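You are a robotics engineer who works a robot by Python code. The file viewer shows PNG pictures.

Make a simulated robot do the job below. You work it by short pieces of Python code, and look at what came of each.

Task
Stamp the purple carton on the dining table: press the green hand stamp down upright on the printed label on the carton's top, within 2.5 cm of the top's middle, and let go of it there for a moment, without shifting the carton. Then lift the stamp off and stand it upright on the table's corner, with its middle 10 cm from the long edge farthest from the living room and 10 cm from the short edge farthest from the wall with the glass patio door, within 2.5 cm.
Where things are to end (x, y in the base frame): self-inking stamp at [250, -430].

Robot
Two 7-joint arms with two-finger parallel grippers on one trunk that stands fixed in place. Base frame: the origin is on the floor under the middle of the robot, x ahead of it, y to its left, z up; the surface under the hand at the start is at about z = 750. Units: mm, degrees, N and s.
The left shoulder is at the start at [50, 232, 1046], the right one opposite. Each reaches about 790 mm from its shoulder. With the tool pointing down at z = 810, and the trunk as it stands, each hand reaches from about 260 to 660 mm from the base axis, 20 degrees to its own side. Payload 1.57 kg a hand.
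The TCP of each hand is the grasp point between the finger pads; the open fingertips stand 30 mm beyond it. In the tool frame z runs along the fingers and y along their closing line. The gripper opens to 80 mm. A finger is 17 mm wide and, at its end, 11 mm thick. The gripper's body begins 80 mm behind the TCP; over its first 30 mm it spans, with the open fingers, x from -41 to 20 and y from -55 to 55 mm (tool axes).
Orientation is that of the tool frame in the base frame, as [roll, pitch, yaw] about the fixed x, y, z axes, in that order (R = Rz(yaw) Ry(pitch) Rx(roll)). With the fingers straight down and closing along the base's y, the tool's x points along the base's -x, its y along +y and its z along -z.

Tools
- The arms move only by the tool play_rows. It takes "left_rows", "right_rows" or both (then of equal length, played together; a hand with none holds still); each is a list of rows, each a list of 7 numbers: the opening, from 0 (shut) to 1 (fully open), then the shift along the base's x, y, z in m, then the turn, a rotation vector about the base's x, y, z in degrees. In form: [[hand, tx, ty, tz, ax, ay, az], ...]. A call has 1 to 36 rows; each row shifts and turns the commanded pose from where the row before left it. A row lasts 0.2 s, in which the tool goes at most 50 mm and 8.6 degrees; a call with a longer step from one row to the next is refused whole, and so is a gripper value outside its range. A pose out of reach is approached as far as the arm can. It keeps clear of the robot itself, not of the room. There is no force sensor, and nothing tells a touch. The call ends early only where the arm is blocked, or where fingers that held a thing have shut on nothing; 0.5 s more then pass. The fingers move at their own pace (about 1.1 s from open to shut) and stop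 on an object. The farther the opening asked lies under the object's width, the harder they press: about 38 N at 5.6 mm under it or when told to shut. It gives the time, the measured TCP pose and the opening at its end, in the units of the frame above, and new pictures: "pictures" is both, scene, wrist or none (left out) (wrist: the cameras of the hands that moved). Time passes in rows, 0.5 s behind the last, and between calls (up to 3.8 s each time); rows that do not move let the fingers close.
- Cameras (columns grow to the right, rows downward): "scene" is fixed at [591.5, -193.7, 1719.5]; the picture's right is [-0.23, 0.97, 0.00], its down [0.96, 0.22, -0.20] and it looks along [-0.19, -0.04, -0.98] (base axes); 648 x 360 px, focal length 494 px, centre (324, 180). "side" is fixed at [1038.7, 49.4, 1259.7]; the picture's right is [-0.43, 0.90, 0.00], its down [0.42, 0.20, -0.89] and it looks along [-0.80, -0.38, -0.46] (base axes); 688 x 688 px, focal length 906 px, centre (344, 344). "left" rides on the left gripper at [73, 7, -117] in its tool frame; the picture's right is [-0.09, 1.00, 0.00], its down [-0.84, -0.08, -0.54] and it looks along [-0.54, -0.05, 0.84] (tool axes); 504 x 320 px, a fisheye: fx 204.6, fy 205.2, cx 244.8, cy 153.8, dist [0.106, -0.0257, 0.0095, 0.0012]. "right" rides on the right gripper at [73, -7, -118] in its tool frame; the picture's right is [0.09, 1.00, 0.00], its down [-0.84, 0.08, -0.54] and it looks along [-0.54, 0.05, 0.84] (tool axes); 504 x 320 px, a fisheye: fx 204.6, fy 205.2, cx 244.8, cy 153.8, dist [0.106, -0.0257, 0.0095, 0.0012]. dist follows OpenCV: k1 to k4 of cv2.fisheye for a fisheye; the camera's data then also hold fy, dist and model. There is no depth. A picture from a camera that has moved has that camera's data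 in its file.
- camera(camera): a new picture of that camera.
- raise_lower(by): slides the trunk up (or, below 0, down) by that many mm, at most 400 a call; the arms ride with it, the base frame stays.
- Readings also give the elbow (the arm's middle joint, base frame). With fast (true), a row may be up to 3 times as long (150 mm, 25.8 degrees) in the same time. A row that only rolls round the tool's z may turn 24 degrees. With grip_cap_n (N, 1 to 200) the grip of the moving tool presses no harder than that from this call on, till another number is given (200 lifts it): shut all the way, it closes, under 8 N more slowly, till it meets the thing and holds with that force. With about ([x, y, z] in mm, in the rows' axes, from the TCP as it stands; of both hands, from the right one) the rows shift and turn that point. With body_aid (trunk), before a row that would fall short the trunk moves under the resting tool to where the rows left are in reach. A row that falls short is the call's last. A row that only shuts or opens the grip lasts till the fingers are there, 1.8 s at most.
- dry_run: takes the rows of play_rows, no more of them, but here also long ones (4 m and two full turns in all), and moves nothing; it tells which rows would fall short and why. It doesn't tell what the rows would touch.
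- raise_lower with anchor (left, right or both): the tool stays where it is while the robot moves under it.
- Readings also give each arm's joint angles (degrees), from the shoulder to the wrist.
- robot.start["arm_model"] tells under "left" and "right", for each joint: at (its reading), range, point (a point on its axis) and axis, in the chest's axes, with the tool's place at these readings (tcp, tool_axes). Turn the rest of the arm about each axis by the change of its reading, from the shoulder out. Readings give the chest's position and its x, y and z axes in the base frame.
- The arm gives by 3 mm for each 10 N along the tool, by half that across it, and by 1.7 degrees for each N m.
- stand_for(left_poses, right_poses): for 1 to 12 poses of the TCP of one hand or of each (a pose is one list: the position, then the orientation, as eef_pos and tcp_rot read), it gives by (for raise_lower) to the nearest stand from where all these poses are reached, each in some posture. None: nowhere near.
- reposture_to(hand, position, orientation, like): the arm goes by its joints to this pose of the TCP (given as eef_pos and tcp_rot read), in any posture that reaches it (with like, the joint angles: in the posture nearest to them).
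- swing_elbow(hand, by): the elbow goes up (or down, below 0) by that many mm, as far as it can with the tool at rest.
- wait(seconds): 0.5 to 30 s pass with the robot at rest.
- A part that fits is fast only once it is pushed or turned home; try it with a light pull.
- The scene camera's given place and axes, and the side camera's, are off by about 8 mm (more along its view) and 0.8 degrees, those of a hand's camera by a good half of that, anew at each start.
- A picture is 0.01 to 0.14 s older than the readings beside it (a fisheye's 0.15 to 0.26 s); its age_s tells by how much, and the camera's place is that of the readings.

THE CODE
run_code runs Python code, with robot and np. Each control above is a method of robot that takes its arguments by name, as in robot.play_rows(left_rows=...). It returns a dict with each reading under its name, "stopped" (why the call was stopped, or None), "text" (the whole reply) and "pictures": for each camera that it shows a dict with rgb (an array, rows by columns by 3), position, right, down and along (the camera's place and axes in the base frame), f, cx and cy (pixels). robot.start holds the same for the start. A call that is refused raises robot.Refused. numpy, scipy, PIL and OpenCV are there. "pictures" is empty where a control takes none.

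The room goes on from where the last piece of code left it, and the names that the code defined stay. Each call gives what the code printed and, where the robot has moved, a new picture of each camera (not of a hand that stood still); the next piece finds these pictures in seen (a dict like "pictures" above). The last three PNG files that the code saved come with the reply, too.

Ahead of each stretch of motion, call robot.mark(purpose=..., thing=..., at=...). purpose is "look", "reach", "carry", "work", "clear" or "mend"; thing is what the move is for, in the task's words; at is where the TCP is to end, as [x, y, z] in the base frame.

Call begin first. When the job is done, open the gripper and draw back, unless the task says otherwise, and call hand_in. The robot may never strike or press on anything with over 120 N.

Request:
begin()

```text
The code runs in /workdir/runs/start0.
time_s: 0.0
left_eef_pos: [406.1, -61.3, 1125.8]
left_tcp_rot: [-180.0, -0.1, -179.9]
left_opening: 79.9
left_joint angles: [123.4, -9.6, -77.9, 48.2, -67.4, 115.2, -113.5]
left_elbow: [287.3, 164.5, 1208.1]
right_eef_pos: [330.3, -389.9, 1071.5]
right_tcp_rot: [180.0, 0.0, -180.0]
right_opening: 79.8
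right_joint angles: [-1.0, 120.5, 24.6, 101.7, -54.4, 103.5, -156.9]
right_elbow: [71.6, -482.7, 1205.7]
trunk travel left (down, up): [-215.0, 228.0]
chest position: [1.6, 0.4, 1047.0]
chest axes: [[1.0, 0.0, 0.0], [0.0, 1.0, 0.0], [0.0, 0.0, 1.0]]
at 0 s; pictures: scene, right, left, side
```

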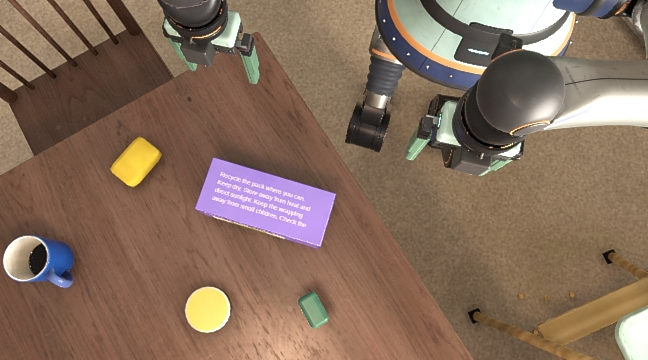

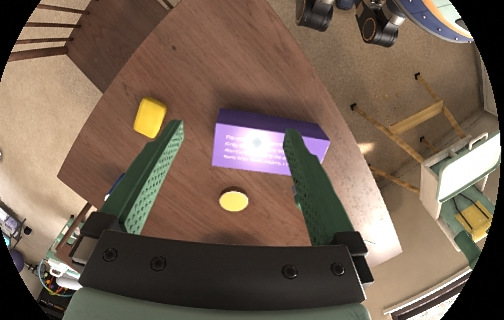

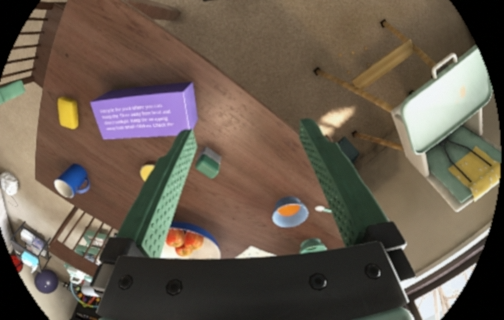

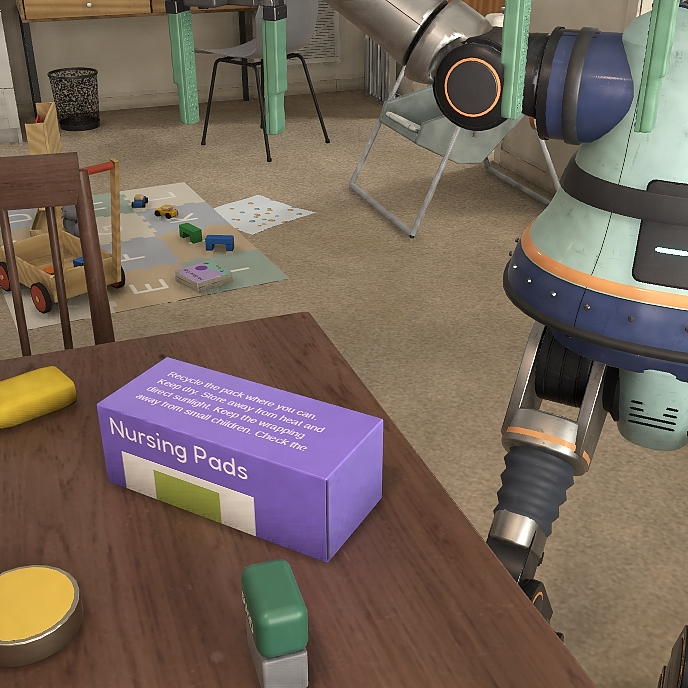

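```python
import cv2, numpy as np
from PIL import Image
S=robot.start
print(S.keys())
P=S['pictures']
for k,v in P.items():
    print(k,{a:(b if a!='rgb' else b.shape) for a,b in v.items()})
print(S['arm_model'])
def crop(pic,x0,y0,x1,y1,s,name):
    im=pic['rgb'][y0:y1,x0:x1]
    im=cv2.resize(im,None,fx=s,fy=s,interpolation=cv2.INTER_CUBIC)
    Image.fromarray(im).save(name)
crop(P['scene'],180,140,360,345,5,'a.png')
crop(P['side'],200,530,360,688,6,'b.png')
crop(P['side'],80,300,420,580,3,'c.png')
```

```text
dict_keys(['stopped', 'text', 'time_s', 'left_eef_pos', 'left_tcp_rot', 'left_opening', 'left_joint angles', 'left_elbow', 'right_eef_pos', 'right_tcp_rot', 'right_opening', 'right_joint angles', 'right_elbow', 'trunk travel left (down, up)', 'chest position', 'chest axes', 'pictures', 'arm_model'])
scene {'position': array([ 591.5, -193.7, 1719.5]), 'right': array([-0.2255,  0.9742,  0.    ]), 'down': array([ 0.9551,  0.2211, -0.1972]), 'along': array([-0.1921, -0.0445, -0.9804]), 'f': 494.5, 'cx': 324.0, 'cy': 180.0, 'age_s': 0.084, 'rgb': (360, 648, 3)}
right {'position': array([ 257. , -397.3, 1188.6]), 'right': array([-9.330e-02,  9.957e-01,  4.000e-04]), 'down': array([0.8376, 0.0783, 0.5406]), 'along': array([ 0.5383,  0.0508, -0.8413]), 'f': 204.6, 'cx': 244.8, 'cy': 153.8, 'fy': 205.2, 'dist': array([ 0.106 , -0.0257,  0.0095,  0.0012]), 'model': 'fisheye', 'age_s': 0.187, 'rgb': (320, 504, 3)}
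left {'position': array([ 332.9,  -55.7, 1244.6]), 'right': array([9.100e-02, 9.959e-01, 8.000e-04]), 'down': array([ 0.8374, -0.077 ,  0.5413]), 'along': array([ 0.5391, -0.0485, -0.8408]), 'f': 204.6, 'cx': 244.8, 'cy': 153.8, 'fy': 205.2, 'dist': array([ 0.106 , -0.0257,  0.0095,  0.0012]), 'model': 'fisheye', 'age_s': 0.189, 'rgb': (320, 504, 3)}
side {'position': array([1038.7,   49.4, 1259.7]), 'right': array([-0.4267,  0.9044,  0.    ]), 'down': array([ 0.4203,  0.1983, -0.8854]), 'along': array([-0.8008, -0.3778, -0.4648]), 'f': 906.0, 'cx': 344.0, 'cy': 344.0, 'age_s': 0.083, 'rgb': (688, 688, 3)}
{'left': {'at': [123.36, -9.6, -77.88, 48.23, -67.43, 115.16, -113.47], 'range': [[-66.0, 170.0], [-23.0, 147.0], [-147.0, 147.0], [2.0, 144.0], [-164.0, 164.0], [-115.0, 115.0], [-172.0, 172.0]], 'point': [[50.0, 167.7, 0.0], [50.0, 232.1, 0.0], [122.8, 217.4, 47.9], [287.5, 163.7, 161.4], [336.1, 98.4, 207.1], [406.0, -62.5, 289.5], [406.0, -62.5, 234.5]], 'axis': [[0.0, -1.0, 0.0], [-0.5499, 0.0, 0.8353], [-0.8236, 0.1667, -0.5422], [0.5084, -0.2071, -0.8359], [-0.3609, 0.83, -0.4252], [0.9171, 0.3987, -0.0003], [0.0003, 0.0001, 1.0]], 'slides': [False, False, False, False, False, False, False], 'tcp': [406.0, -62.5, 79.5], 'tool_axes': [[-1.0, -0.0003, 0.0003], [-0.0003, 1.0, -0.0001], [-0.0003, -0.0001, -1.0]]}, 'right': {'at': [-1.02, 120.51, 24.64, 101.68, -54.37, 103.49, -156.94], 'range': [[-66.0, 170.0], [-23.0, 147.0], [-147.0, 147.0], [2.0, 144.0], [-164.0, 164.0], [-115.0, 115.0], [-172.0, 172.0]], 'point': [[50.0, -167.7, 0.0], [50.0, -232.1, 0.0], [50.8, -308.2, 44.9], [71.0, -481.6, 156.4], [156.4, -462.8, 189.0], [329.7, -388.8, 234.2], [329.7, -388.8, 179.2]], 'axis': [[0.0, -1.0, 0.0], [-0.9998, 0.0, 0.0177], [0.009, -0.8615, 0.5077], [-0.403, 0.4615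, 0.7903], [0.8944, 0.3817, 0.2332], [-0.3924, 0.9198, -0.0001], [0.0, -0.0001, -1.0]], 'slides': [False, False, False, False, False, False, False], 'tcp': [329.7, -388.8, 24.2], 'tool_axes': [[-1.0, -0.0008, 0.0], [-0.0008, 1.0, -0.0001], [0.0, -0.0001, -1.0]]}}
at 0 s; pictures: a.png, b.png, c.png
```

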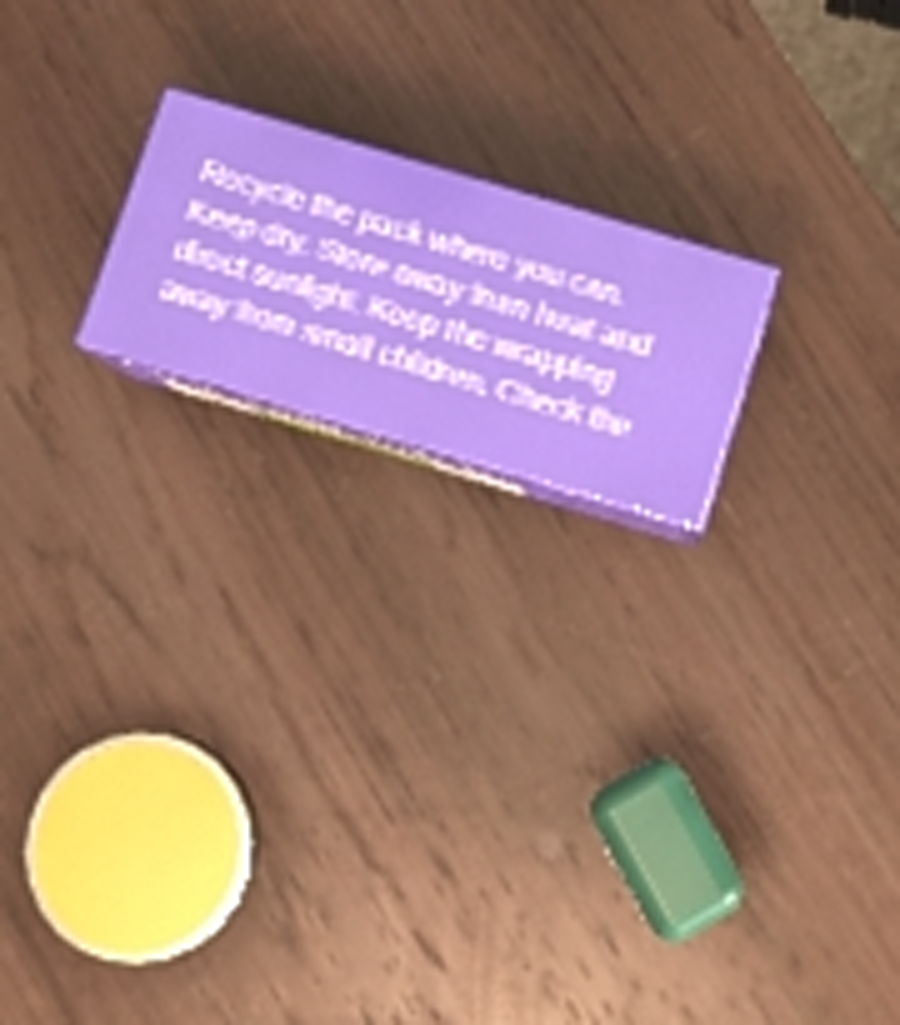

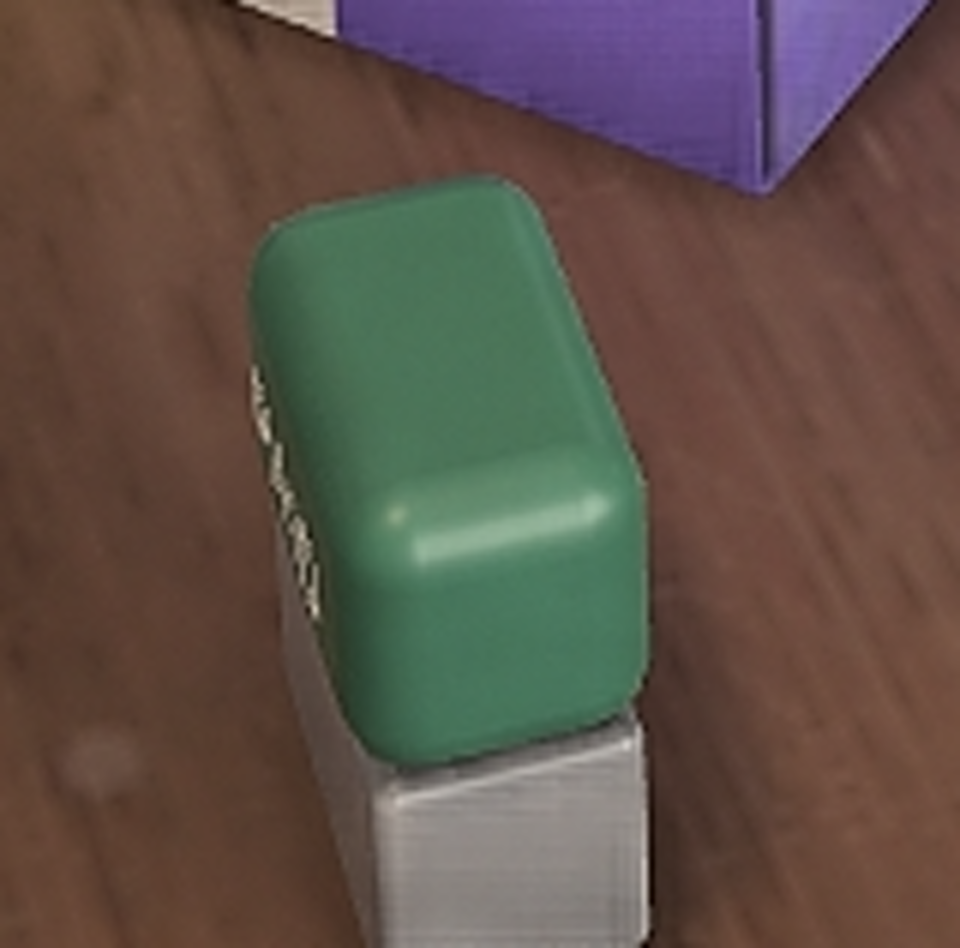

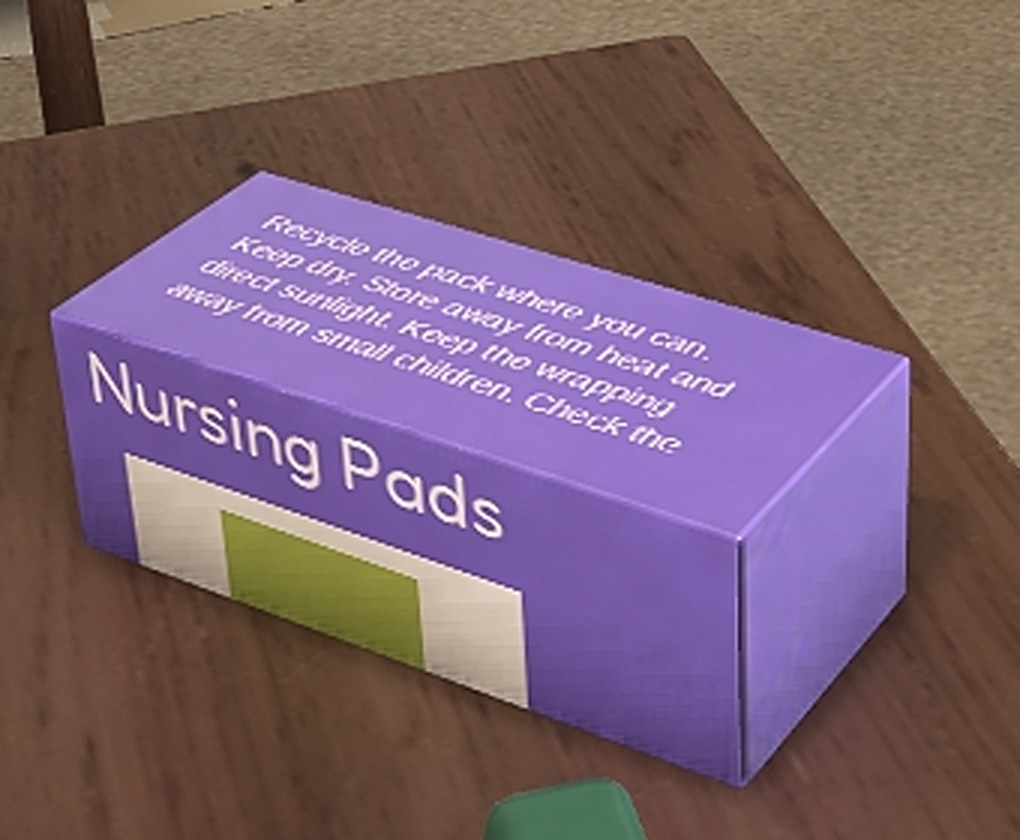

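```python
def ray(p,u,v):
    if p.get('model')=='fisheye':
        K=np.array([[p['f'],0,p['cx']],[0,p['fy'],p['cy']],[0,0,1.]])
        x,y=cv2.fisheye.undistortPoints(np.array([[[u,v]]],float),K,np.array(p['dist']))[0,0]
    else:
        x=(u-p['cx'])/p['f'];y=(v-p['cy'])/p['f']
    d=p['along']+x*p['right']+y*p['down']
    return np.array(p['position'],float),d/np.linalg.norm(d)
def proj(p,X):
    d=np.array(X,float)-p['position']
    c=np.array([d@p['right'],d@p['down'],d@p['along']])
    if p.get('model')=='fisheye':
        r=np.hypot(c[0],c[1]);th=np.arctan2(r,c[2]);k=p['dist']
        td=th*(1+k[0]*th**2+k[1]*th**4+k[2]*th**6+k[3]*th**8)
        return np.array([p['cx']+p['f']*td*c[0]/r,p['cy']+p['fy']*td*c[1]/r])
    return np.array([p['cx']+p['f']*c[0]/c[2],p['cy']+p['f']*c[1]/c[2]])
def onz(p,u,v,z):
    o,d=ray(p,u,v);return o+d*(z-o[2])/d[2]
def tri(*obs):
    A=np.zeros((3,3));b=np.zeros(3);rs=[]
    for p,u,v in obs:
        o,d=ray(p,u,v);M=np.eye(3)-np.outer(d,d);A+=M;b+=M@o;rs.append((o,M))
    X=np.linalg.solve(A,b)
    return X.round(1),[round(float(np.linalg.norm(M@(X-o))),1) for o,M in rs]
sc=lambda u,v:(P['scene'],180+(u+.5)/5-.5,140+(v+.5)/5-.5)
sd=lambda u,v:(P['side'],80+(u+.5)/3-.5,300+(v+.5)/3-.5)
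sb=lambda u,v:(P['side'],200+(u+.5)/6-.5,530+(v+.5)/6-.5)
for a,b in [((168,88),(262,171)),((779,269),(909,357)),((704,531),(741,540)),((77,343),(52,314))]:
    print(tri(sc(*a),sd(*b)))
print('bottom',tri(sc(697,547),sd(742,787)))
for q in [(742,787),(905,598),(88,545)]: print(onz(*sd(*q),750))
print('stamp top',tri(sc(668,850),sb(440,345)))
print('corner',tri((P['scene'],257,32),sd(686,36)),onz(P['scene'],257,32,750),onz(*sd(686,36),750))
crop(P['right'],150,0,410,270,4,'a.png')
crop(P['left'],50,0,310,240,4,'b.png')
crop(P['scene'],140,0,360,170,5,'c.png')
```

```text
(array([ 421.7, -435.3,  844.7]), [5.0, 5.0])
(array([ 437.5, -203.4,  845.8]), [5.0, 5.0])
(array([ 534.2, -208.6,  844.9]), [4.9, 4.9])
(array([ 518.8, -441.9,  843.3]), [5.4, 5.4])
bottom (array([ 535. , -210.4,  763.2]), [6.3, 6.3])
[ 518.60931608 -211.56614105  750.        ]
[ 421.31484465 -204.1839639   750.        ]
[ 505.68435168 -446.10313219  750.        ]
stamp top (array([ 643.2, -195.8,  832.7]), [5.3, 5.3])
corner (array([ 123.4, -439.9,  761.8]), [6.8, 6.8]) [ 120.73290914 -449.04196265  750.        ] [  98.60435541 -445.33235732  750.        ]
at 0 s; pictures: a.png, b.png, c.png
```

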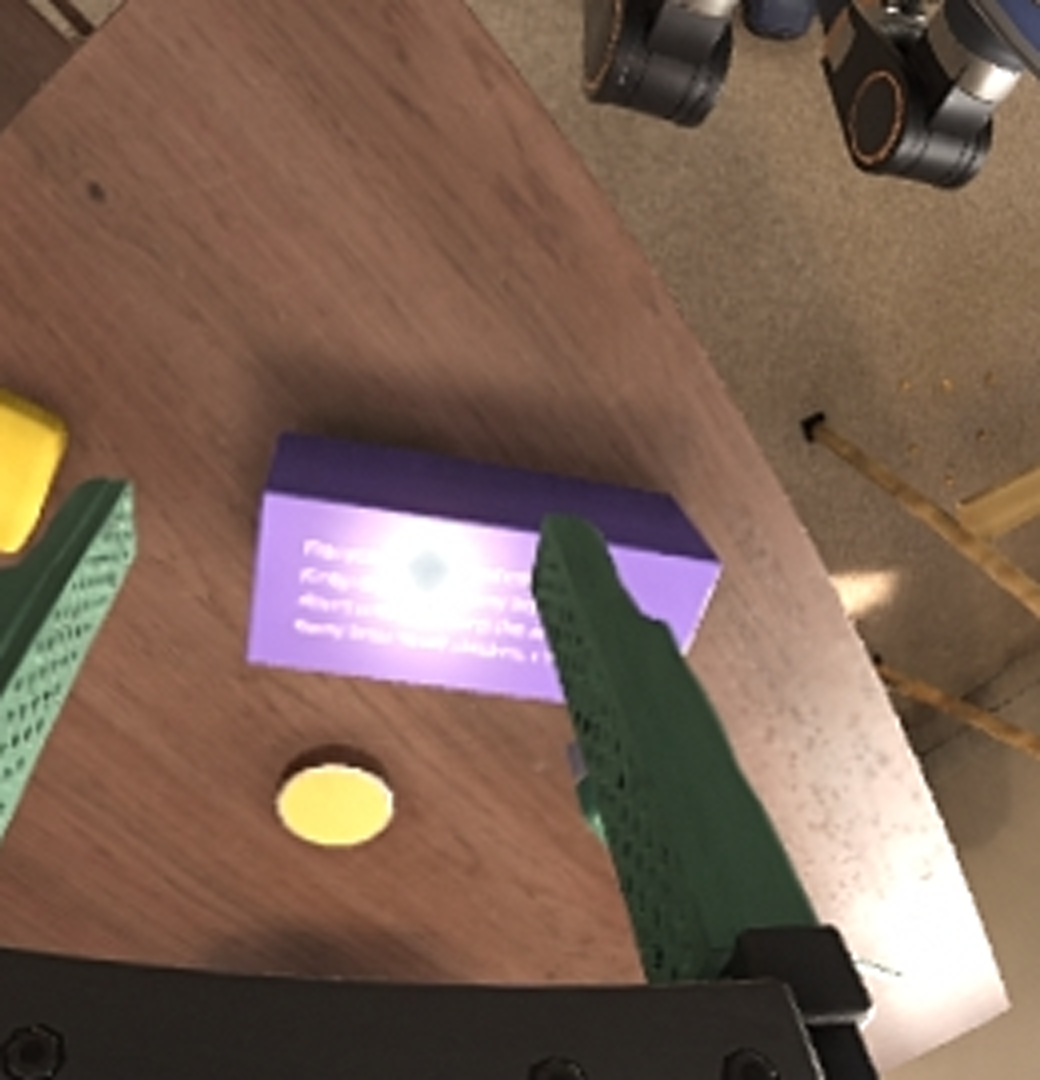

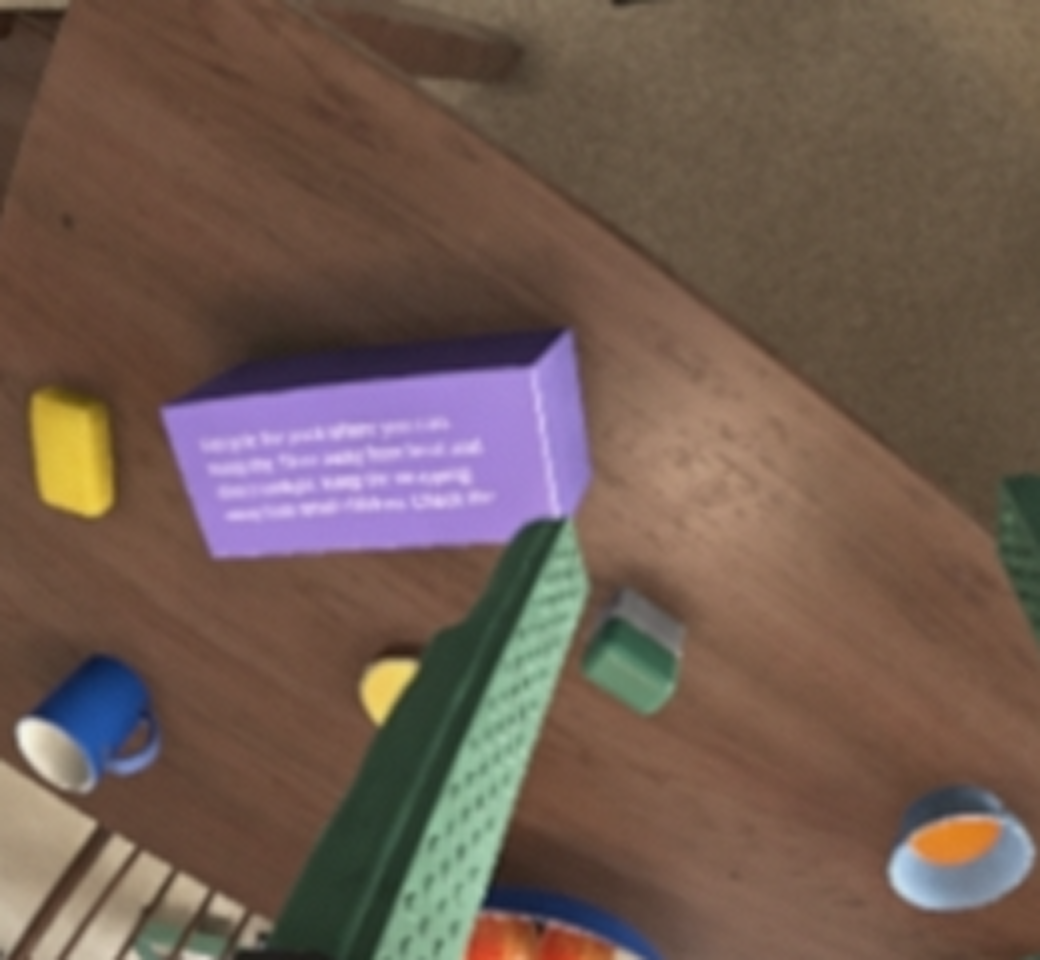

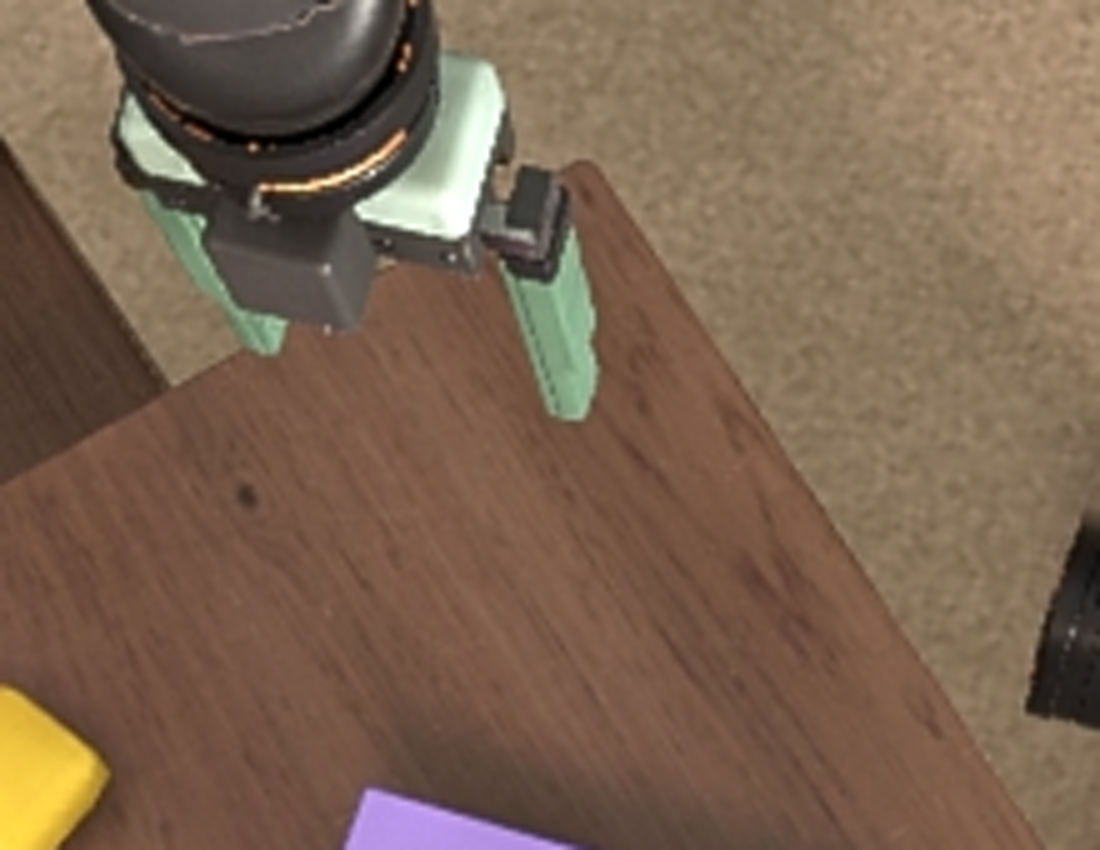

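```python
crop(P['side'],160,0,310,150,6,'a.png')
crop(P['side'],490,0,688,150,5,'b.png')
crop(P['scene'],395,85,535,185,7,'c.png')
from scipy.spatial.transform import Rotation as Rot
def Rm(rpy): return Rot.from_euler('xyz',rpy,degrees=True).as_matrix()
for h in ['right','left']:
    R=Rm(S[h+'_tcp_rot']);t=np.array(S[h+'_eef_pos'])
    for s in (-1,1):
        X=t+R@np.array([0,s*45.5,30])
        print(h,s,X.round(1),proj(P['side'],X).round(1),proj(P['scene'],X).round(1),proj(P[h],X).round(1))
```

```text
right -1 [ 330.3 -435.4 1041.5] [199.2 130.6] [203.7  64.7] [189.1 127.5]
right 1 [ 330.3 -344.4 1041.5] [284.3 141.6] [263.8  77.8] [300.2 136.8]
left -1 [ 406.1 -106.8 1095.8] [525.6 129.8] [421.2 153.2] [191.4 135.3]
left 1 [ 406.   -15.8 1095.8] [658.7 144.5] [490.4 168.5] [301.7 126.1]
at 0 s; pictures: a.png, b.png, c.png
```

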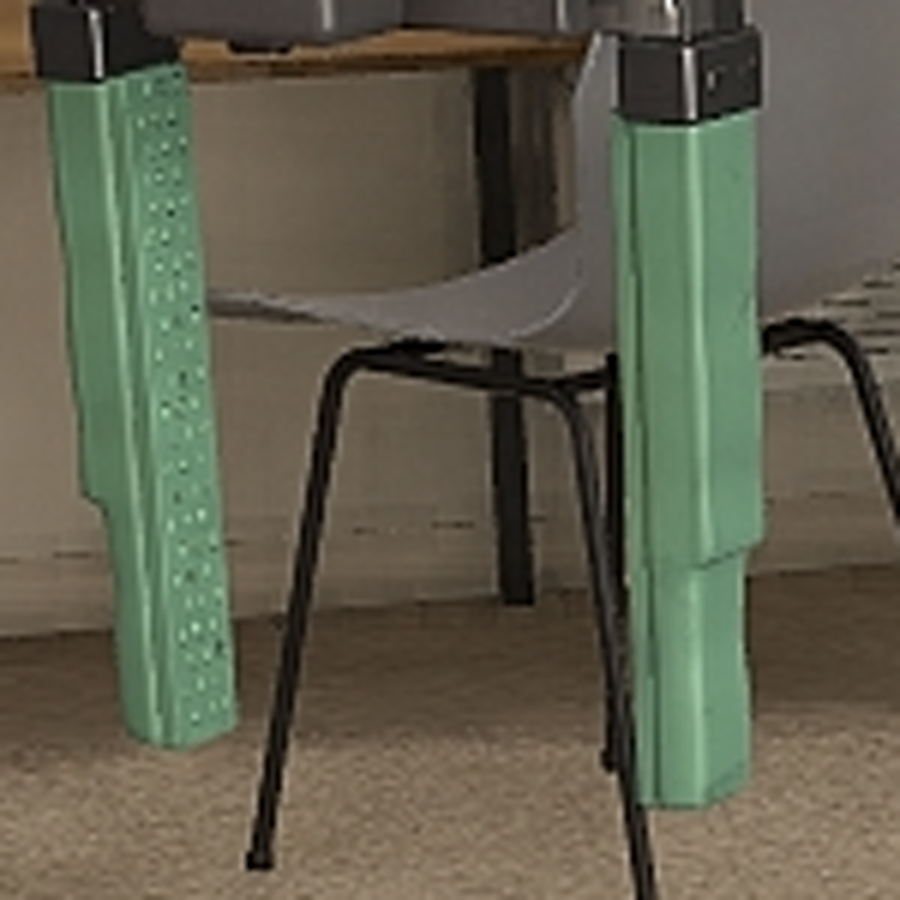

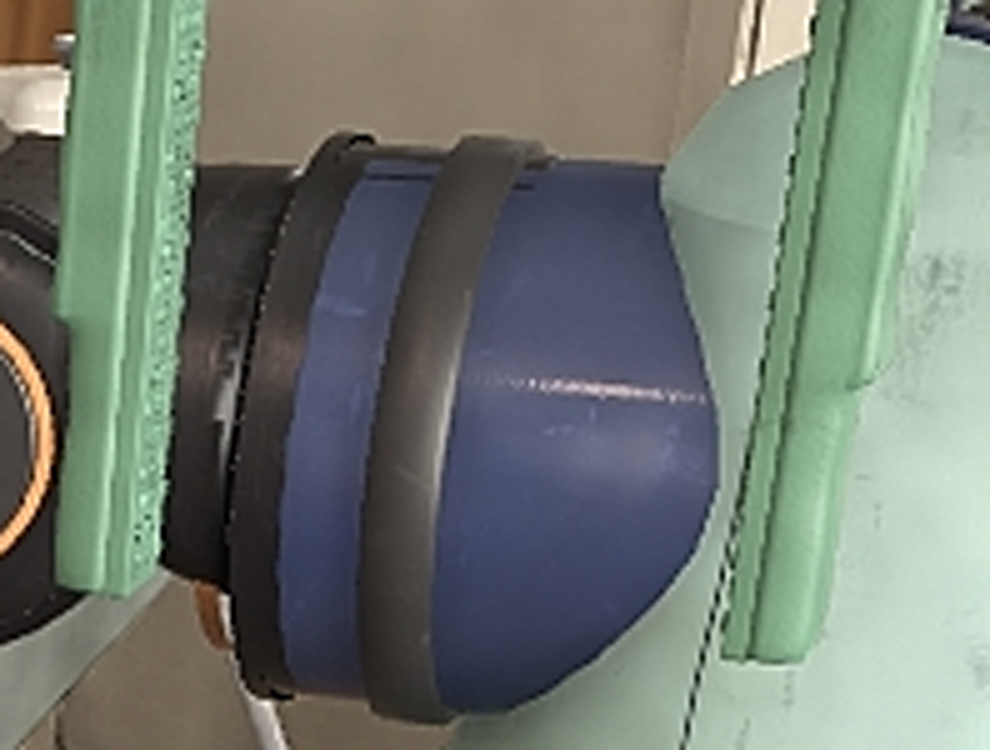

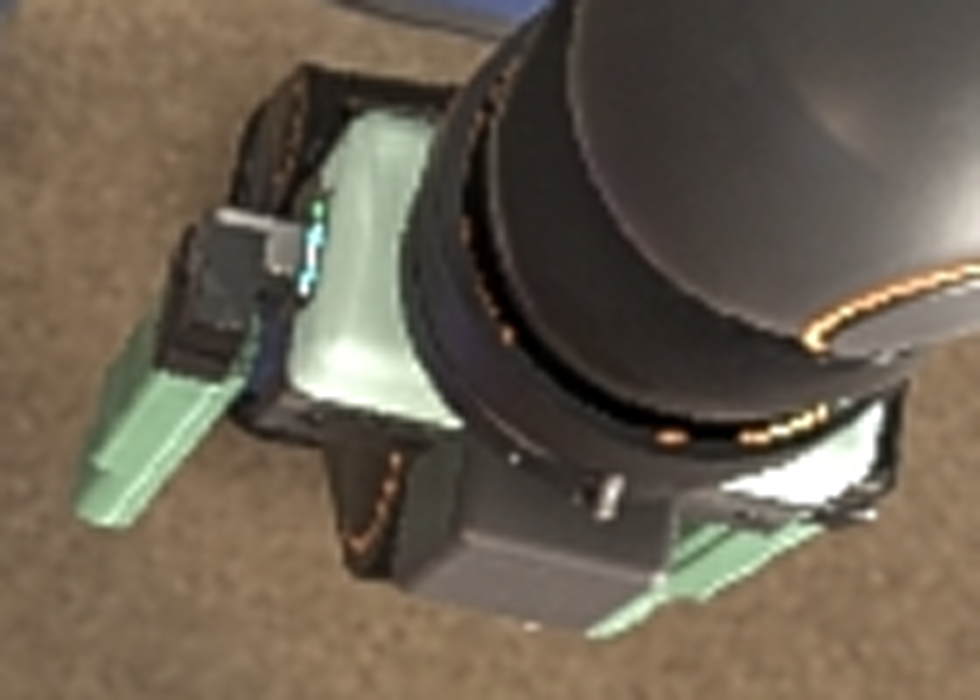

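```python
from scipy.optimize import least_squares
def cp(x0,y0,s): return lambda u,v:(x0+(u+.5)/s-.5,y0+(v+.5)/s-.5)
c_sc=cp(180,140,5);c_sd=cp(80,300,3);c_sb=cp(200,530,6);c_r=cp(150,0,4);c_l=cp(50,0,4);c_sc2=cp(140,0,5)
c_f1=cp(160,0,6);c_f2=cp(490,0,5);c_f3=cp(395,85,7)
def adj(p,d):
    q=dict(p);Rc=np.array([p['right'],p['down'],p['along']]).T
    q['position']=p['position']+Rc@d[:3];R2=Rc@Rot.from_rotvec(np.radians(d[3:])).as_matrix()
    q['right'],q['down'],q['along']=R2.T;return q
def tip(St,h,s,x=-7.5):
    return np.array(St[h+'_eef_pos'])+Rm(St[h+'_tcp_rot'])@np.array([x,s*(St[h+'_opening']/2+5.5),30])
fixed=[('side',tip(S,'right',-1),c_f1(152,743)),('side',tip(S,'right',1),c_f1(670,805)),('side',tip(S,'left',-1),c_f2(93,591)),('side',tip(S,'left',1),c_f2(762,660)),
('scene',tip(S,'right',-1),c_sc2(264,353)),('scene',tip(S,'right',1),c_sc2(570,419)),('scene',tip(S,'left',-1),c_f3(107,525)),('scene',tip(S,'left',1),c_f3(603,638))]
# box corner (sx,sy,top)
box=[('scene',(-1,-1,1),c_sc(168,88)),('scene',(-1,1,1),c_sc(779,269)),('scene',(1,1,1),c_sc(704,531)),('scene',(1,-1,1),c_sc(77,343)),('scene',(1,1,0),c_sc(697,547)),
('side',(-1,-1,1),c_sd(262,171)),('side',(-1,1,1),c_sd(909,357)),('side',(1,1,1),c_sd(741,540)),('side',(1,-1,1),c_sd(52,314)),('side',(1,1,0),c_sd(742,787)),('side',(-1,1,0),c_sd(905,598)),('side',(1,-1,0),c_sd(88,545)),
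('right',(-1,-1,1),c_r(264,491)),('right',(-1,1,1),c_r(722,564)),('right',(1,-1,1),c_r(247,659)),('right',(-1,-1,0),c_r(281,434)),('right',(-1,1,0),c_r(668,494)),
('left',(-1,-1,1),c_l(161,409)),('left',(-1,1,1),c_l(533,366)),('left',(1,-1,1),c_l(214,558)),('left',(-1,1,0),c_l(571,327)),('left',(1,1,0),c_l(591,476))]
free={'knot':[('scene',c_sc2(246,494)),('side',c_sd(247,169)),('right',c_r(96,190)),('left',c_l(67,220))],
'corner':[('scene',c_sc2(588,156)),('side',c_sd(686,35))],
'spot':[('scene',c_sc(553,848)),('side',c_sb(103,763)),('right',c_r(541,766))],
'tin':[('scene',c_sc(139,847)),('right',c_r(335,804))],
'stamp':[('scene',c_sc(668,850)),('side',c_sb(440,345)),('left',c_l(626,675))]}
names=list(free);cams=['scene','side','right','left']
def bc(b,zt,c):
    a=np.radians(b[2]);ex=np.array([np.cos(a),np.sin(a)]);ey=np.array([-np.sin(a),np.cos(a)])
    xy=b[:2]+ex*c[0]*b[3]/2+ey*c[1]*b[4]/2
    return np.array([*xy,zt+b[5]*c[2]])
def res(x):
    C={k:adj(P[k],x[6*i:6*i+6]) for i,k in enumerate(cams)}
    r=[]
    for i,k in enumerate(cams):
        f=1 if i<2 else .55
        r+=list(x[6*i:6*i+6]/(f*np.array([5,5,9,.5,.5,.5])))
    b=x[24:30];zt=x[30];r.append((zt-750)/4)
    for k,X,uv in fixed: r+=list((proj(C[k],X)-uv)/1.0)
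    for k,c,uv in box: r+=list((proj(C[k],bc(b,zt,c))-uv)/.6)
    for j,n in enumerate(names):
        X=x[31+3*j:34+3*j]
        for k,uv in free[n]: r+=list((proj(C[k],X)-uv)/(1.5 if n in('stamp','corner') else .6))
        if n in('knot','corner','spot'): r.append((X[2]-zt)/.5)
    return np.array(r)
x0=np.r_[np.zeros(24),478,-322,-4,97,232,82,750,250,-550,750,120,-445,750,640,-240,750,690,-390,780,643,-195,830]
sol=least_squares(res,x0);x=sol.x
np.set_printoptions(suppress=True,precision=2,linewidth=150)
sdv=np.sqrt(np.diag(np.linalg.inv(sol.jac.T@sol.jac)))
print(x[:24].reshape(4,6));print('box',x[24:31],sdv[24:31]);print(names,x[31:].reshape(-1,3),sdv[31:].reshape(-1,3));print(sol.cost,sol.fun)
CAL={k:x[6*i:6*i+6] for i,k in enumerate(cams)}
C={k:adj(P[k],CAL[k]) for k in cams}
```

```text
[[ 2.33 -0.15  1.88  0.14  0.88  0.02]
 [ 6.3   8.   -5.77 -0.19  0.08  0.44]
 [ 6.53 -1.61 -1.5   0.2   0.58  0.02]
 [-1.14 -1.61  5.36  0.01 -0.03  0.31]]
box [ 472.75 -313.15   -3.79   98.41  235.17   84.91  746.95] [1.16 0.94 0.17 0.53 0.77 0.56 1.43]
['knot', 'corner', 'spot', 'tin', 'stamp'] [[ 289.36 -531.59  746.89]
 [ 110.48 -430.66  746.92]
 [ 653.21 -228.58  746.99]
 [ 685.6  -377.7   766.17]
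 [ 639.71 -186.01  818.78]] [[1.73 1.63 1.5 ]
 [3.38 2.39 1.51]
 [1.35 1.19 1.51]
 [1.83 1.68 3.52]
 [2.09 1.58 2.46]]
24.945240218851538 [ 0.47 -0.03  0.21  0.29  1.75  0.05  1.26  1.6  -0.64 -0.39  0.17  0.89  2.38 -0.58 -0.3   0.72  2.11  0.07 -0.42 -0.59  1.08  0.04 -0.09  1.12
 -0.76  0.97 -0.12 -0.64 -0.28  1.17  0.64 -0.3   0.21  0.01 -0.09 -0.66  0.1   0.98  0.44 -0.91 -0.38 -0.32  0.13  0.37  0.41 -0.57  0.01 -0.05
 -0.24  1.25 -0.29 -0.43  0.92 -0.13  0.38 -1.09 -1.05 -0.23 -0.48  1.01  1.6  -0.05 -1.74  0.02  0.3   0.23  0.38 -0.5  -0.37  0.43  0.05  0.37
 -1.16  1.18  0.54  0.36 -0.36 -0.04  0.12 -0.12 -1.24 -0.37  0.48 -0.05  0.46  0.08 -0.12  0.22 -0.17 -0.37  0.31  0.16  0.2  -0.13  0.43  0.21
 -0.23 -0.39 -0.07 -0.23  0.02  0.12  0.07 -0.17 -0.11  0.09 -0.06 -0.    0.09 -0.02  0.03 -0.19  0.03  0.06 -0.14  0.29]
at 0 s; pictures: none, as the robot has not moved
```

```python
zt=x[30]
# table edges
e1=[onz(C['scene'],*c_sc2(*q),zt) for q in [(620,205),(1040,845)]]+[onz(C['scene'],473,358,zt)]
e2=[onz(C['scene'],*c_sc2(*q),zt) for q in [(175,388),(0,487)]]+[onz(C['scene'],0,175,zt)]
print(e1,e2)
T=np.array([250,-430,zt])
for e in (e1,e2):
    d=e[-1]-e[0];d/=np.linalg.norm(d);print(np.degrees(np.arctan2(d[1],d[0])),np.cross(d,T-e[0])[2])
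# stamp silhouettes: rounded box support fit
def greenmask(pic,x0,y0,x1,y1,s=6):
    im=cv2.resize(pic['rgb'][y0:y1,x0:x1],None,fx=s,fy=s,interpolation=cv2.INTER_CUBIC).astype(int)
    m=((im[...,1]-im[...,0])>6).astype(np.uint8)
    m=cv2.morphologyEx(m,cv2.MORPH_OPEN,np.ones((7,7),np.uint8))
    cs,_=cv2.findContours(m,cv2.RETR_EXTERNAL,cv2.CHAIN_APPROX_NONE);c=max(cs,key=cv2.contourArea)[:,0]
    return np.array([cp(x0,y0,s)(*q) for q in c])
cont={'scene':greenmask(P['scene'],290,285,340,335),'side':greenmask(P['side'],230,550,320,670)}
ang=np.radians(np.arange(0,360,10));D=np.c_[np.cos(ang),np.sin(ang)]
def rb(q,cam):
    cx,cy,a,L,W,ztop,H,r=q;a=np.radians(a);ex=np.array([np.cos(a),np.sin(a),0]);ey=np.array([-np.sin(a),np.cos(a),0])
    out=[]
    for i in(-1,1):
        for j in(-1,1):
            for z in(ztop-r,ztop-H+r):
                X=np.array([cx,cy,z])+i*(L/2-r)*ex+j*(W/2-r)*ey
                out.append(D@proj(cam,X)+r*cam['f']/((X-cam['position'])@cam['along']))
    return np.max(out,0)
s2=least_squares(lambda q:np.concatenate([rb(q,C[k])-(cont[k]@D.T).max(0) for k in cont]),[640,-186,40,60,36,820,35,7])
print(s2.x,np.abs(s2.fun).max())
print(onz(C['side'],*c_sb(648,935),zt))
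```

```text
[array([ 128.94, -413.36,  746.95]), array([ 360.81, -180.32,  746.95]), array([663.5 , 126.4 , 746.95])] [array([ 251.42, -573.1 ,  746.95]), array([ 309.66, -630.83,  746.95]), array([ 529.49, -851.27,  746.95])]
45.27754620682922 -97.71978894383295
-45.010502779442824 100.16743640561349
[ 640.35 -185.59   42.55   58.34   34.66  821.86   41.27    8.  ] 1.4636619455894504
[ 648.79 -156.82  746.95]
at 0 s; pictures: none, as the robot has not moved
```

```python
def toolR(head,lean):
    a=np.radians(head);l=np.radians(lean);u=np.array([np.cos(a),np.sin(a),0]);k=np.array([0,0,1.])
    z=np.sin(l)*u-np.cos(l)*k;xx=np.cos(l)*u+np.sin(l)*k
    return np.c_[xx,np.cross(z,xx),z]
def rpy(R): return Rot.from_matrix(R).as_euler('xyz',degrees=True)
def rows_from(p0,R0,poses):
    rows=[];p=np.array(p0,float);R=R0
    for g,q,Q in poses:
        rows.append([float(g),*((np.array(q)-p)/1000).tolist(),*np.degrees(Rot.from_matrix(Q@R.T).as_rotvec()).tolist()]);p=np.array(q,float);R=Q
    return rows
def bez(pts,t):
    pts=[np.array(q,float) for q in pts]
    while len(pts)>1: pts=[a*(1-t)+b*t for a,b in zip(pts,pts[1:])]
    return pts[0]
def ease(n,k=2):
    w=np.ones(n)
    for i in range(k): w[i]=w[-1-i]=(i+1)/(k+1)
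    return np.cumsum(w)/w.sum()
def slerp(R0,R1,t): return Rot.from_rotvec(t*Rot.from_matrix(R1@R0.T).as_rotvec()).as_matrix()@R0
def mx(rows):
    r=np.array(rows);return len(r),np.linalg.norm(r[:,1:4],axis=1).max()*1000,np.linalg.norm(r[:,4:],axis=1).max()
p0=np.array(S['right_eef_pos']);R0=Rm(S['right_tcp_rot'])
G=np.array([639.5,-186.3,810])
for lean in (0,8,12,16):
    RG=toolR(42.5,lean);pre=G-RG[:,2]*80
    poses=[(1-.15*t,bez([p0,[520,-390,1050],pre+[-20,-25,70],pre],t),slerp(R0,RG,t)) for t in ease(19)]
    poses+=[(.85,G,RG),(.85,G+[0,0,60]-RG[:,0]*0,RG),(.85,[600,-215,935],RG),(.85,[473,-313,935],RG),(.85,[473,-313,880],RG),(.85,[473,-313,935],RG),(.85,[250,-430,900],RG),(.85,[250,-430,808],RG),(.85,[240,-440,930],RG)]
    rows=rows_from(p0,R0,poses)
    print(lean,mx(rows[:19]),robot.dry_run(right_rows=rows)['text'])
```

```text
0 (19, np.float64(31.63632915372992), np.float64(8.08823529411766)) right hand would fall short: row 10, 11, 12, 13, 14, 15, 16, 17, 18, 19, 20, 21, 22, 23 (row 10: joint 1, 2 at its end (1 is at the shoulder); short by 4.0 mm and 1.0 degrees; another posture of the arm reaches the last pose; with body_aid the robot looks for a place from which the rows are in reach)
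8 (19, np.float64(31.381524132286433), np.float64(8.094619491652516)) right hand would fall short: row 12, 13, 14, 15, 16, 17, 18, 19, 20, 21, 22 (row 12: joint 1, 2 at its end (1 is at the shoulder); short by 26.0 mm and 8.0 degrees; another posture of the arm reaches the last pose; with body_aid the robot looks for a place from which the rows are in reach)
12 (19, np.float64(31.25917882773503), np.float64(8.10258915618972)) right hand would fall short: row 12, 13, 14, 15, 16, 17, 18, 19, 20, 21, 22 (row 12: joint 1, 2 at its end (1 is at the shoulder); short by 9.0 mm and 3.0 degrees; another posture of the arm reaches the last pose; with body_aid the robot looks for a place from which the rows are in reach)
16 (19, np.float64(31.141064344928196), np.float64(8.113726990418265)) right hand would fall short: row 13, 14, 15, 16, 17, 18, 19, 20, 21, 22 (row 13: joint 1, 2 at its end (1 is at the shoulder); short by 9.0 mm and 3.0 degrees; another posture of the arm reaches the last pose; with body_aid the robot looks for a place from which the rows are in reach)
at 0 s; pictures: scene, side
```

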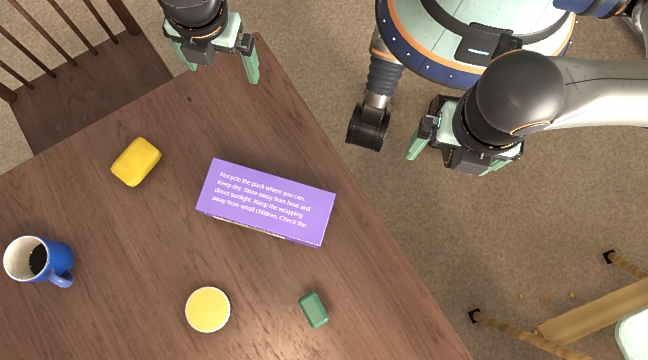

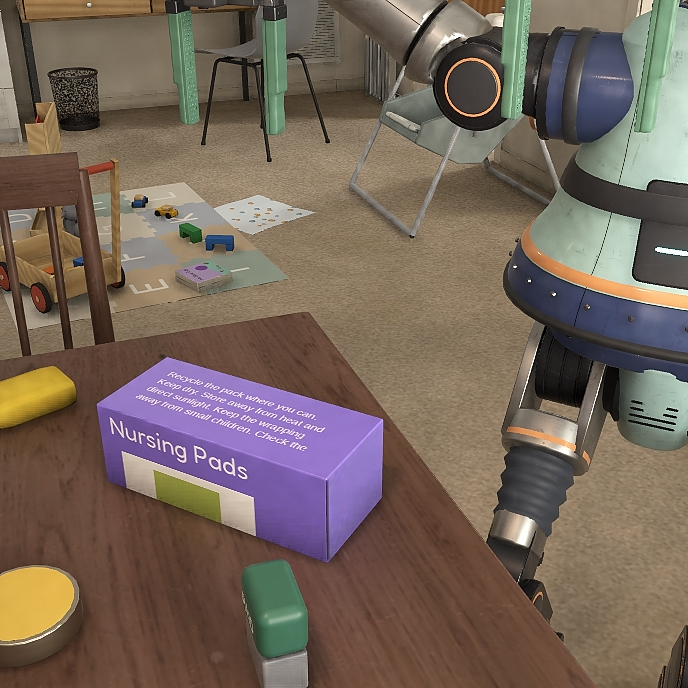

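```python
AM=S['arm_model']['right'];chest=np.array(S['chest position'])
def fk(q,M=AM):
    T=np.eye(4);pts=[]
    for i in range(7):
        a=np.array(M['axis'][i]);p=np.array(M['point'][i])
        pts.append(T[:3,:3]@p+T[:3,3]+chest)
        R=Rot.from_rotvec(a/np.linalg.norm(a)*np.radians(q[i]-M['at'][i])).as_matrix()
        A=np.eye(4);A[:3,:3]=R;A[:3,3]=p-R@p;T=T@A
    return T[:3,:3]@np.array(M['tcp'])+T[:3,3]+chest,T[:3,:3]@np.array(M['tool_axes']).T,np.array(pts)
lo,hi=np.array(AM['range']).T
def ik(p,R,q0,w=.02):
    def f(q):
        t,Q,_=fk(q);return np.r_[t-p,3*np.degrees(Rot.from_matrix(Q@R.T).as_rotvec()),w*(q-q0)]
    s=least_squares(f,np.clip(q0,lo+1,hi-1),bounds=(lo,hi));return s.x,np.linalg.norm(s.fun[:6])
q_s=np.array(S['right_joint angles'])
for lean in (0,8,12,16):
  RG=toolR(42.5,lean);pre=G-RG[:,2]*90
  for seed in ([100,25,-100,45,-50,90,-20],[100,25,100,45,50,90,-20],[90,25,-60,45,-60,90,-20]):
    q=np.array(seed,float);print('lean',lean,seed)
    for nm,p in (('pre',pre),('G',G),('box',[473,-313,892]),('end',[250,-430,810])):
        q,e=ik(np.array(p,float),RG,q);print('  ',nm,q.round(0),round(e,1),fk(q)[2][3].round(0))
  print(robot.stand_for(right_poses=[[*p,*rpy(RG)] for p in (pre,G,[473,-313,892],[250,-430,810])])['text'])
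```

```text
lean 0 [100, 25, -100, 45, -50, 90, -20]
   pre [  98.   -1. -114.    8.  -65.   92.  -34.] 7.7 [ 344. -209. 1079.]
   G [  89.   -1. -115.    8.  -65.   84.  -34.] 6.0 [ 346. -209. 1033.]
   box [ 115.   53. -116.   92.  -75.   85.   -8.] 0.0 [ 227. -457. 1121.]
   end [ 107.  109. -110.  130.  -96.   91.  -21.] 0.0 [ -22. -516. 1017.]
lean 0 [100, 25, 100, 45, 50, 90, -20]
   pre [ 98.  -8. 116.   8.  64.  92. -42.] 7.7 [ 344. -209. 1079.]
   G [ 89.  -8. 116.   8.  64.  84. -42.] 6.0 [ 346. -209. 1033.]
   box [128. -23. 134.  92.  53.  66. -89.] 0.0 [ 279. -130. 1205.]
   end [ 141.    7.  133.  130.   56.   29. -137.] 0.0 [ 246. -281. 1264.]
lean 0 [90, 25, -60, 45, -60, 90, -20]
   pre [ 96.  -0. -89.   8. -90.  94. -34.] 7.7 [ 344. -209. 1079.]
   G [ 87.  -1. -90.   8. -90.  86. -34.] 6.0 [ 346. -209. 1033.]
   box [ 96.  56. -87.  92. -87.  97.  -6.] 0.0 [ 233. -464. 1065.]
   end [ 90. 108. -96. 130. -94.  85. -20.] 0.0 [ -21. -518. 1045.]
by: None
lean 8 [100, 25, -100, 45, -50, 90, -20]
   pre [ 103.   16. -111.   38.  -66.   82.  -23.] 0.0 [ 335. -294. 1103.]
   G [  93.   12. -111.   32.  -67.   74.  -25.] 0.0 [ 343. -276. 1054.]
   box [ 113.   60. -111.   96.  -78.   80.   -8.] 0.0 [ 205. -477. 1105.]
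   end [ 104.  115. -106.  130.  -93.   84.  -27.] 0.0 [ -51. -506. 1015.]
lean 8 [100, 25, 100, 45, 50, 90, -20]
   pre [106. -18. 123.  38.  66.  82. -58.] 0.0 [ 329. -158. 1116.]
   G [ 96. -16. 123.  32.  66.  74. -56.] 0.0 [ 339. -167. 1065.]
   box [128. -23. 131.  97.  64.  67. -99.] 0.0 [ 279. -131. 1205.]
   end [ 128.    2.  122.  130.   77.   51. -158.] 0.0 [ 288. -258. 1221.]
lean 8 [90, 25, -60, 45, -60, 90, -20]
   pre [ 95.  17. -85.  38. -89.  90. -21.] 0.0 [ 338. -299. 1072.]
   G [ 86.  13. -87.  32. -91.  81. -24.] 0.0 [ 342. -280. 1028.]
   box [ 92.  61. -83.  96. -87.  91.  -7.] 0.0 [ 211. -480. 1055.]
   end [ 87. 114. -95. 130. -90.  77. -27.] 0.0 [ -49. -509. 1050.]
by: None
lean 12 [100, 25, -100, 45, -50, 90, -20]
   pre [ 104.   22. -109.   48.  -68.   77.  -19.] 0.0 [ 325. -326. 1106.]
   G [  94.   17. -110.   41.  -69.   69.  -22.] 0.0 [ 338. -302. 1058.]
   box [ 112.   63. -109.   99.  -78.   78.   -9.] 0.0 [ 194. -486. 1097.]
   end [ 103.  118. -105.  129.  -91.   80.  -31.] 0.0 [ -65. -501. 1015.]
lean 12 [100, 25, 100, 45, 50, 90, -20]
   pre [110. -20. 126.  48.  68.  77. -65.] 0.0 [ 321. -146. 1130.]
   G [ 99. -18. 126.  41.  69.  69. -62.] 0.0 [ 335. -155. 1078.]
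   box [ 127.  -23.  129.   99.   70.   68. -104.] 0.0 [ 281. -131. 1203.]
   end [ 126.    3.  119.  129.   80.   57. -163.] 0.0 [ 295. -265. 1210.]
lean 12 [90, 25, -60, 45, -60, 90, -20]
   pre [ 93.  23. -83.  48. -90.  87. -17.] 0.0 [ 329. -330. 1064.]
   G [ 85.  18. -84.  41. -92.  78. -21.] 0.0 [ 336. -306. 1023.]
   box [ 90.  64. -80.  99. -87.  88.  -7.] 0.0 [ 199. -487. 1050.]
   end [ 86. 116. -94. 129. -88.  72. -31.] 0.0 [ -62. -504. 1053.]
by: None
lean 16 [100, 25, -100, 45, -50, 90, -20]
   pre [ 104.   28. -108.   56.  -69.   72.  -17.] 0.0 [ 315. -352. 1105.]
   G [  94.   22. -109.   48.  -70.   64.  -20.] 0.0 [ 332. -323. 1058.]
   box [ 110.   66. -107.  101.  -79.   75.   -9.] 0.0 [ 182. -493. 1089.]
   end [ 101.  120. -105.  129.  -89.   76.  -34.] 0.0 [ -77. -496. 1016.]
lean 16 [100, 25, 100, 45, 50, 90, -20]
   pre [112. -21. 128.  56.  71.  73. -71.] 0.0 [ 316. -139. 1142.]
   G [101. -19. 129.  48.  73.  66. -68.] 0.0 [ 332. -149. 1088.]
   box [ 126.  -23.  128.  101.   75.   70. -109.] 0.0 [ 283. -132. 1201.]
   end [ 124.    5.  117.  129.   82.   63. -166.] 0.0 [ 300. -276. 1201.]
lean 16 [90, 25, -60, 45, -60, 90, -20]
   pre [ 91.  29. -80.  56. -91.  84. -15.] 0.0 [ 320. -355. 1055.]
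   G [ 83.  23. -82.  48. -93.  74. -19.] 0.0 [ 330. -326. 1017.]
   box [ 87.  66. -78. 101. -87.  84.  -8.] 0.0 [ 187. -494. 1045.]
   end [ 85. 119. -95. 129. -85.  68. -35.] 0.0 [ -73. -499. 1057.]
by: 0.0
at 0 s; pictures: scene, side
```

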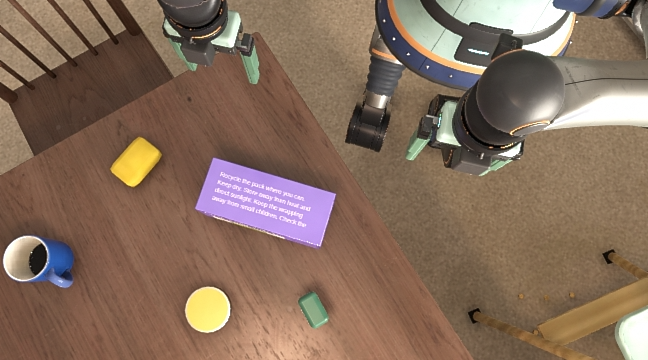

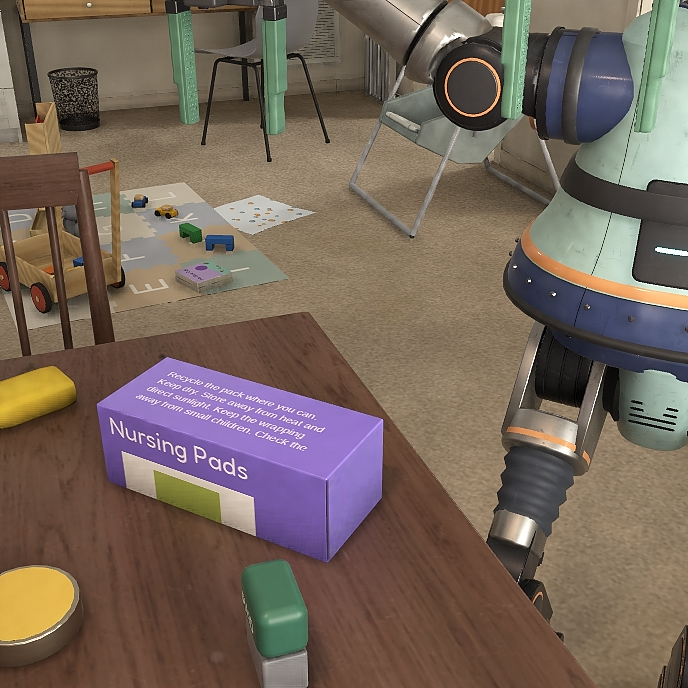

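```python
LEAN=15
RG=toolR(42.5,LEAN);pre=G-RG[:,2]*100
print(pre,rpy(RG),robot.stand_for(right_poses=[[*p,*rpy(RG)] for p in (pre,G,[473,-313,892],[250,-430,810])])['text'])
qp,e=ik(pre,RG,np.array([100,27,-100,54,-75,78,-17.]));print(qp,e)
for t in np.linspace(0,1,11):
    tt,Q,pts=fk(q_s*(1-t)+qp*t);print(round(t,1),tt.round(0),Q[:,2],'elb',pts[3].round(0),'wr',pts[5].round(0))
```

```text
[ 620.42 -203.79  906.59] [180.  -15.   42.5] by: 0.0
[101.11  27.63 -99.68  54.99 -75.26  77.59 -16.18] 0.0006561050477182961
0.0 [ 331. -389. 1071.] [-0. -0. -1.] elb [  73. -481. 1203.] wr [ 331. -388. 1281.]
0.1 [ 338. -433. 1048.] [ 0.08  0.17 -0.98] elb [  53. -505. 1159.] wr [ 320. -469. 1254.]
0.2 [ 351. -460. 1010.] [ 0.15  0.32 -0.93] elb [  50. -520. 1111.] wr [ 319. -528. 1206.]
0.3 [ 374. -465.  966.] [ 0.19  0.45 -0.87] elb [  64. -526. 1065.] wr [ 335. -560. 1149.]
0.4 [ 407. -448.  922.] [ 0.19  0.55 -0.81] elb [  93. -523. 1026.] wr [ 367. -564. 1093.]
0.5 [ 446. -411.  887.] [ 0.16  0.61 -0.77] elb [ 133. -512. 1000.] wr [ 413. -540. 1050.]
0.6 [ 486. -362.  864.] [ 0.11  0.63 -0.77] elb [ 179. -492.  989.] wr [ 462. -494. 1026.]
0.7 [ 523. -309.  854.] [ 0.07  0.6  -0.8 ] elb [ 226. -464.  995.] wr [ 508. -434. 1022.]
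0.8 [ 556. -261.  857.] [ 0.05  0.51 -0.86] elb [ 267. -431. 1017.] wr [ 545. -367. 1037.]
0.9 [ 588. -225.  873.] [ 0.09  0.36 -0.93] elb [ 299. -393. 1052.] wr [ 569. -301. 1067.]
1.0 [ 620. -204.  907.] [ 0.19  0.17 -0.97] elb [ 317. -351. 1096.] wr [ 580. -240. 1109.]
at 0 s; pictures: scene, side
```

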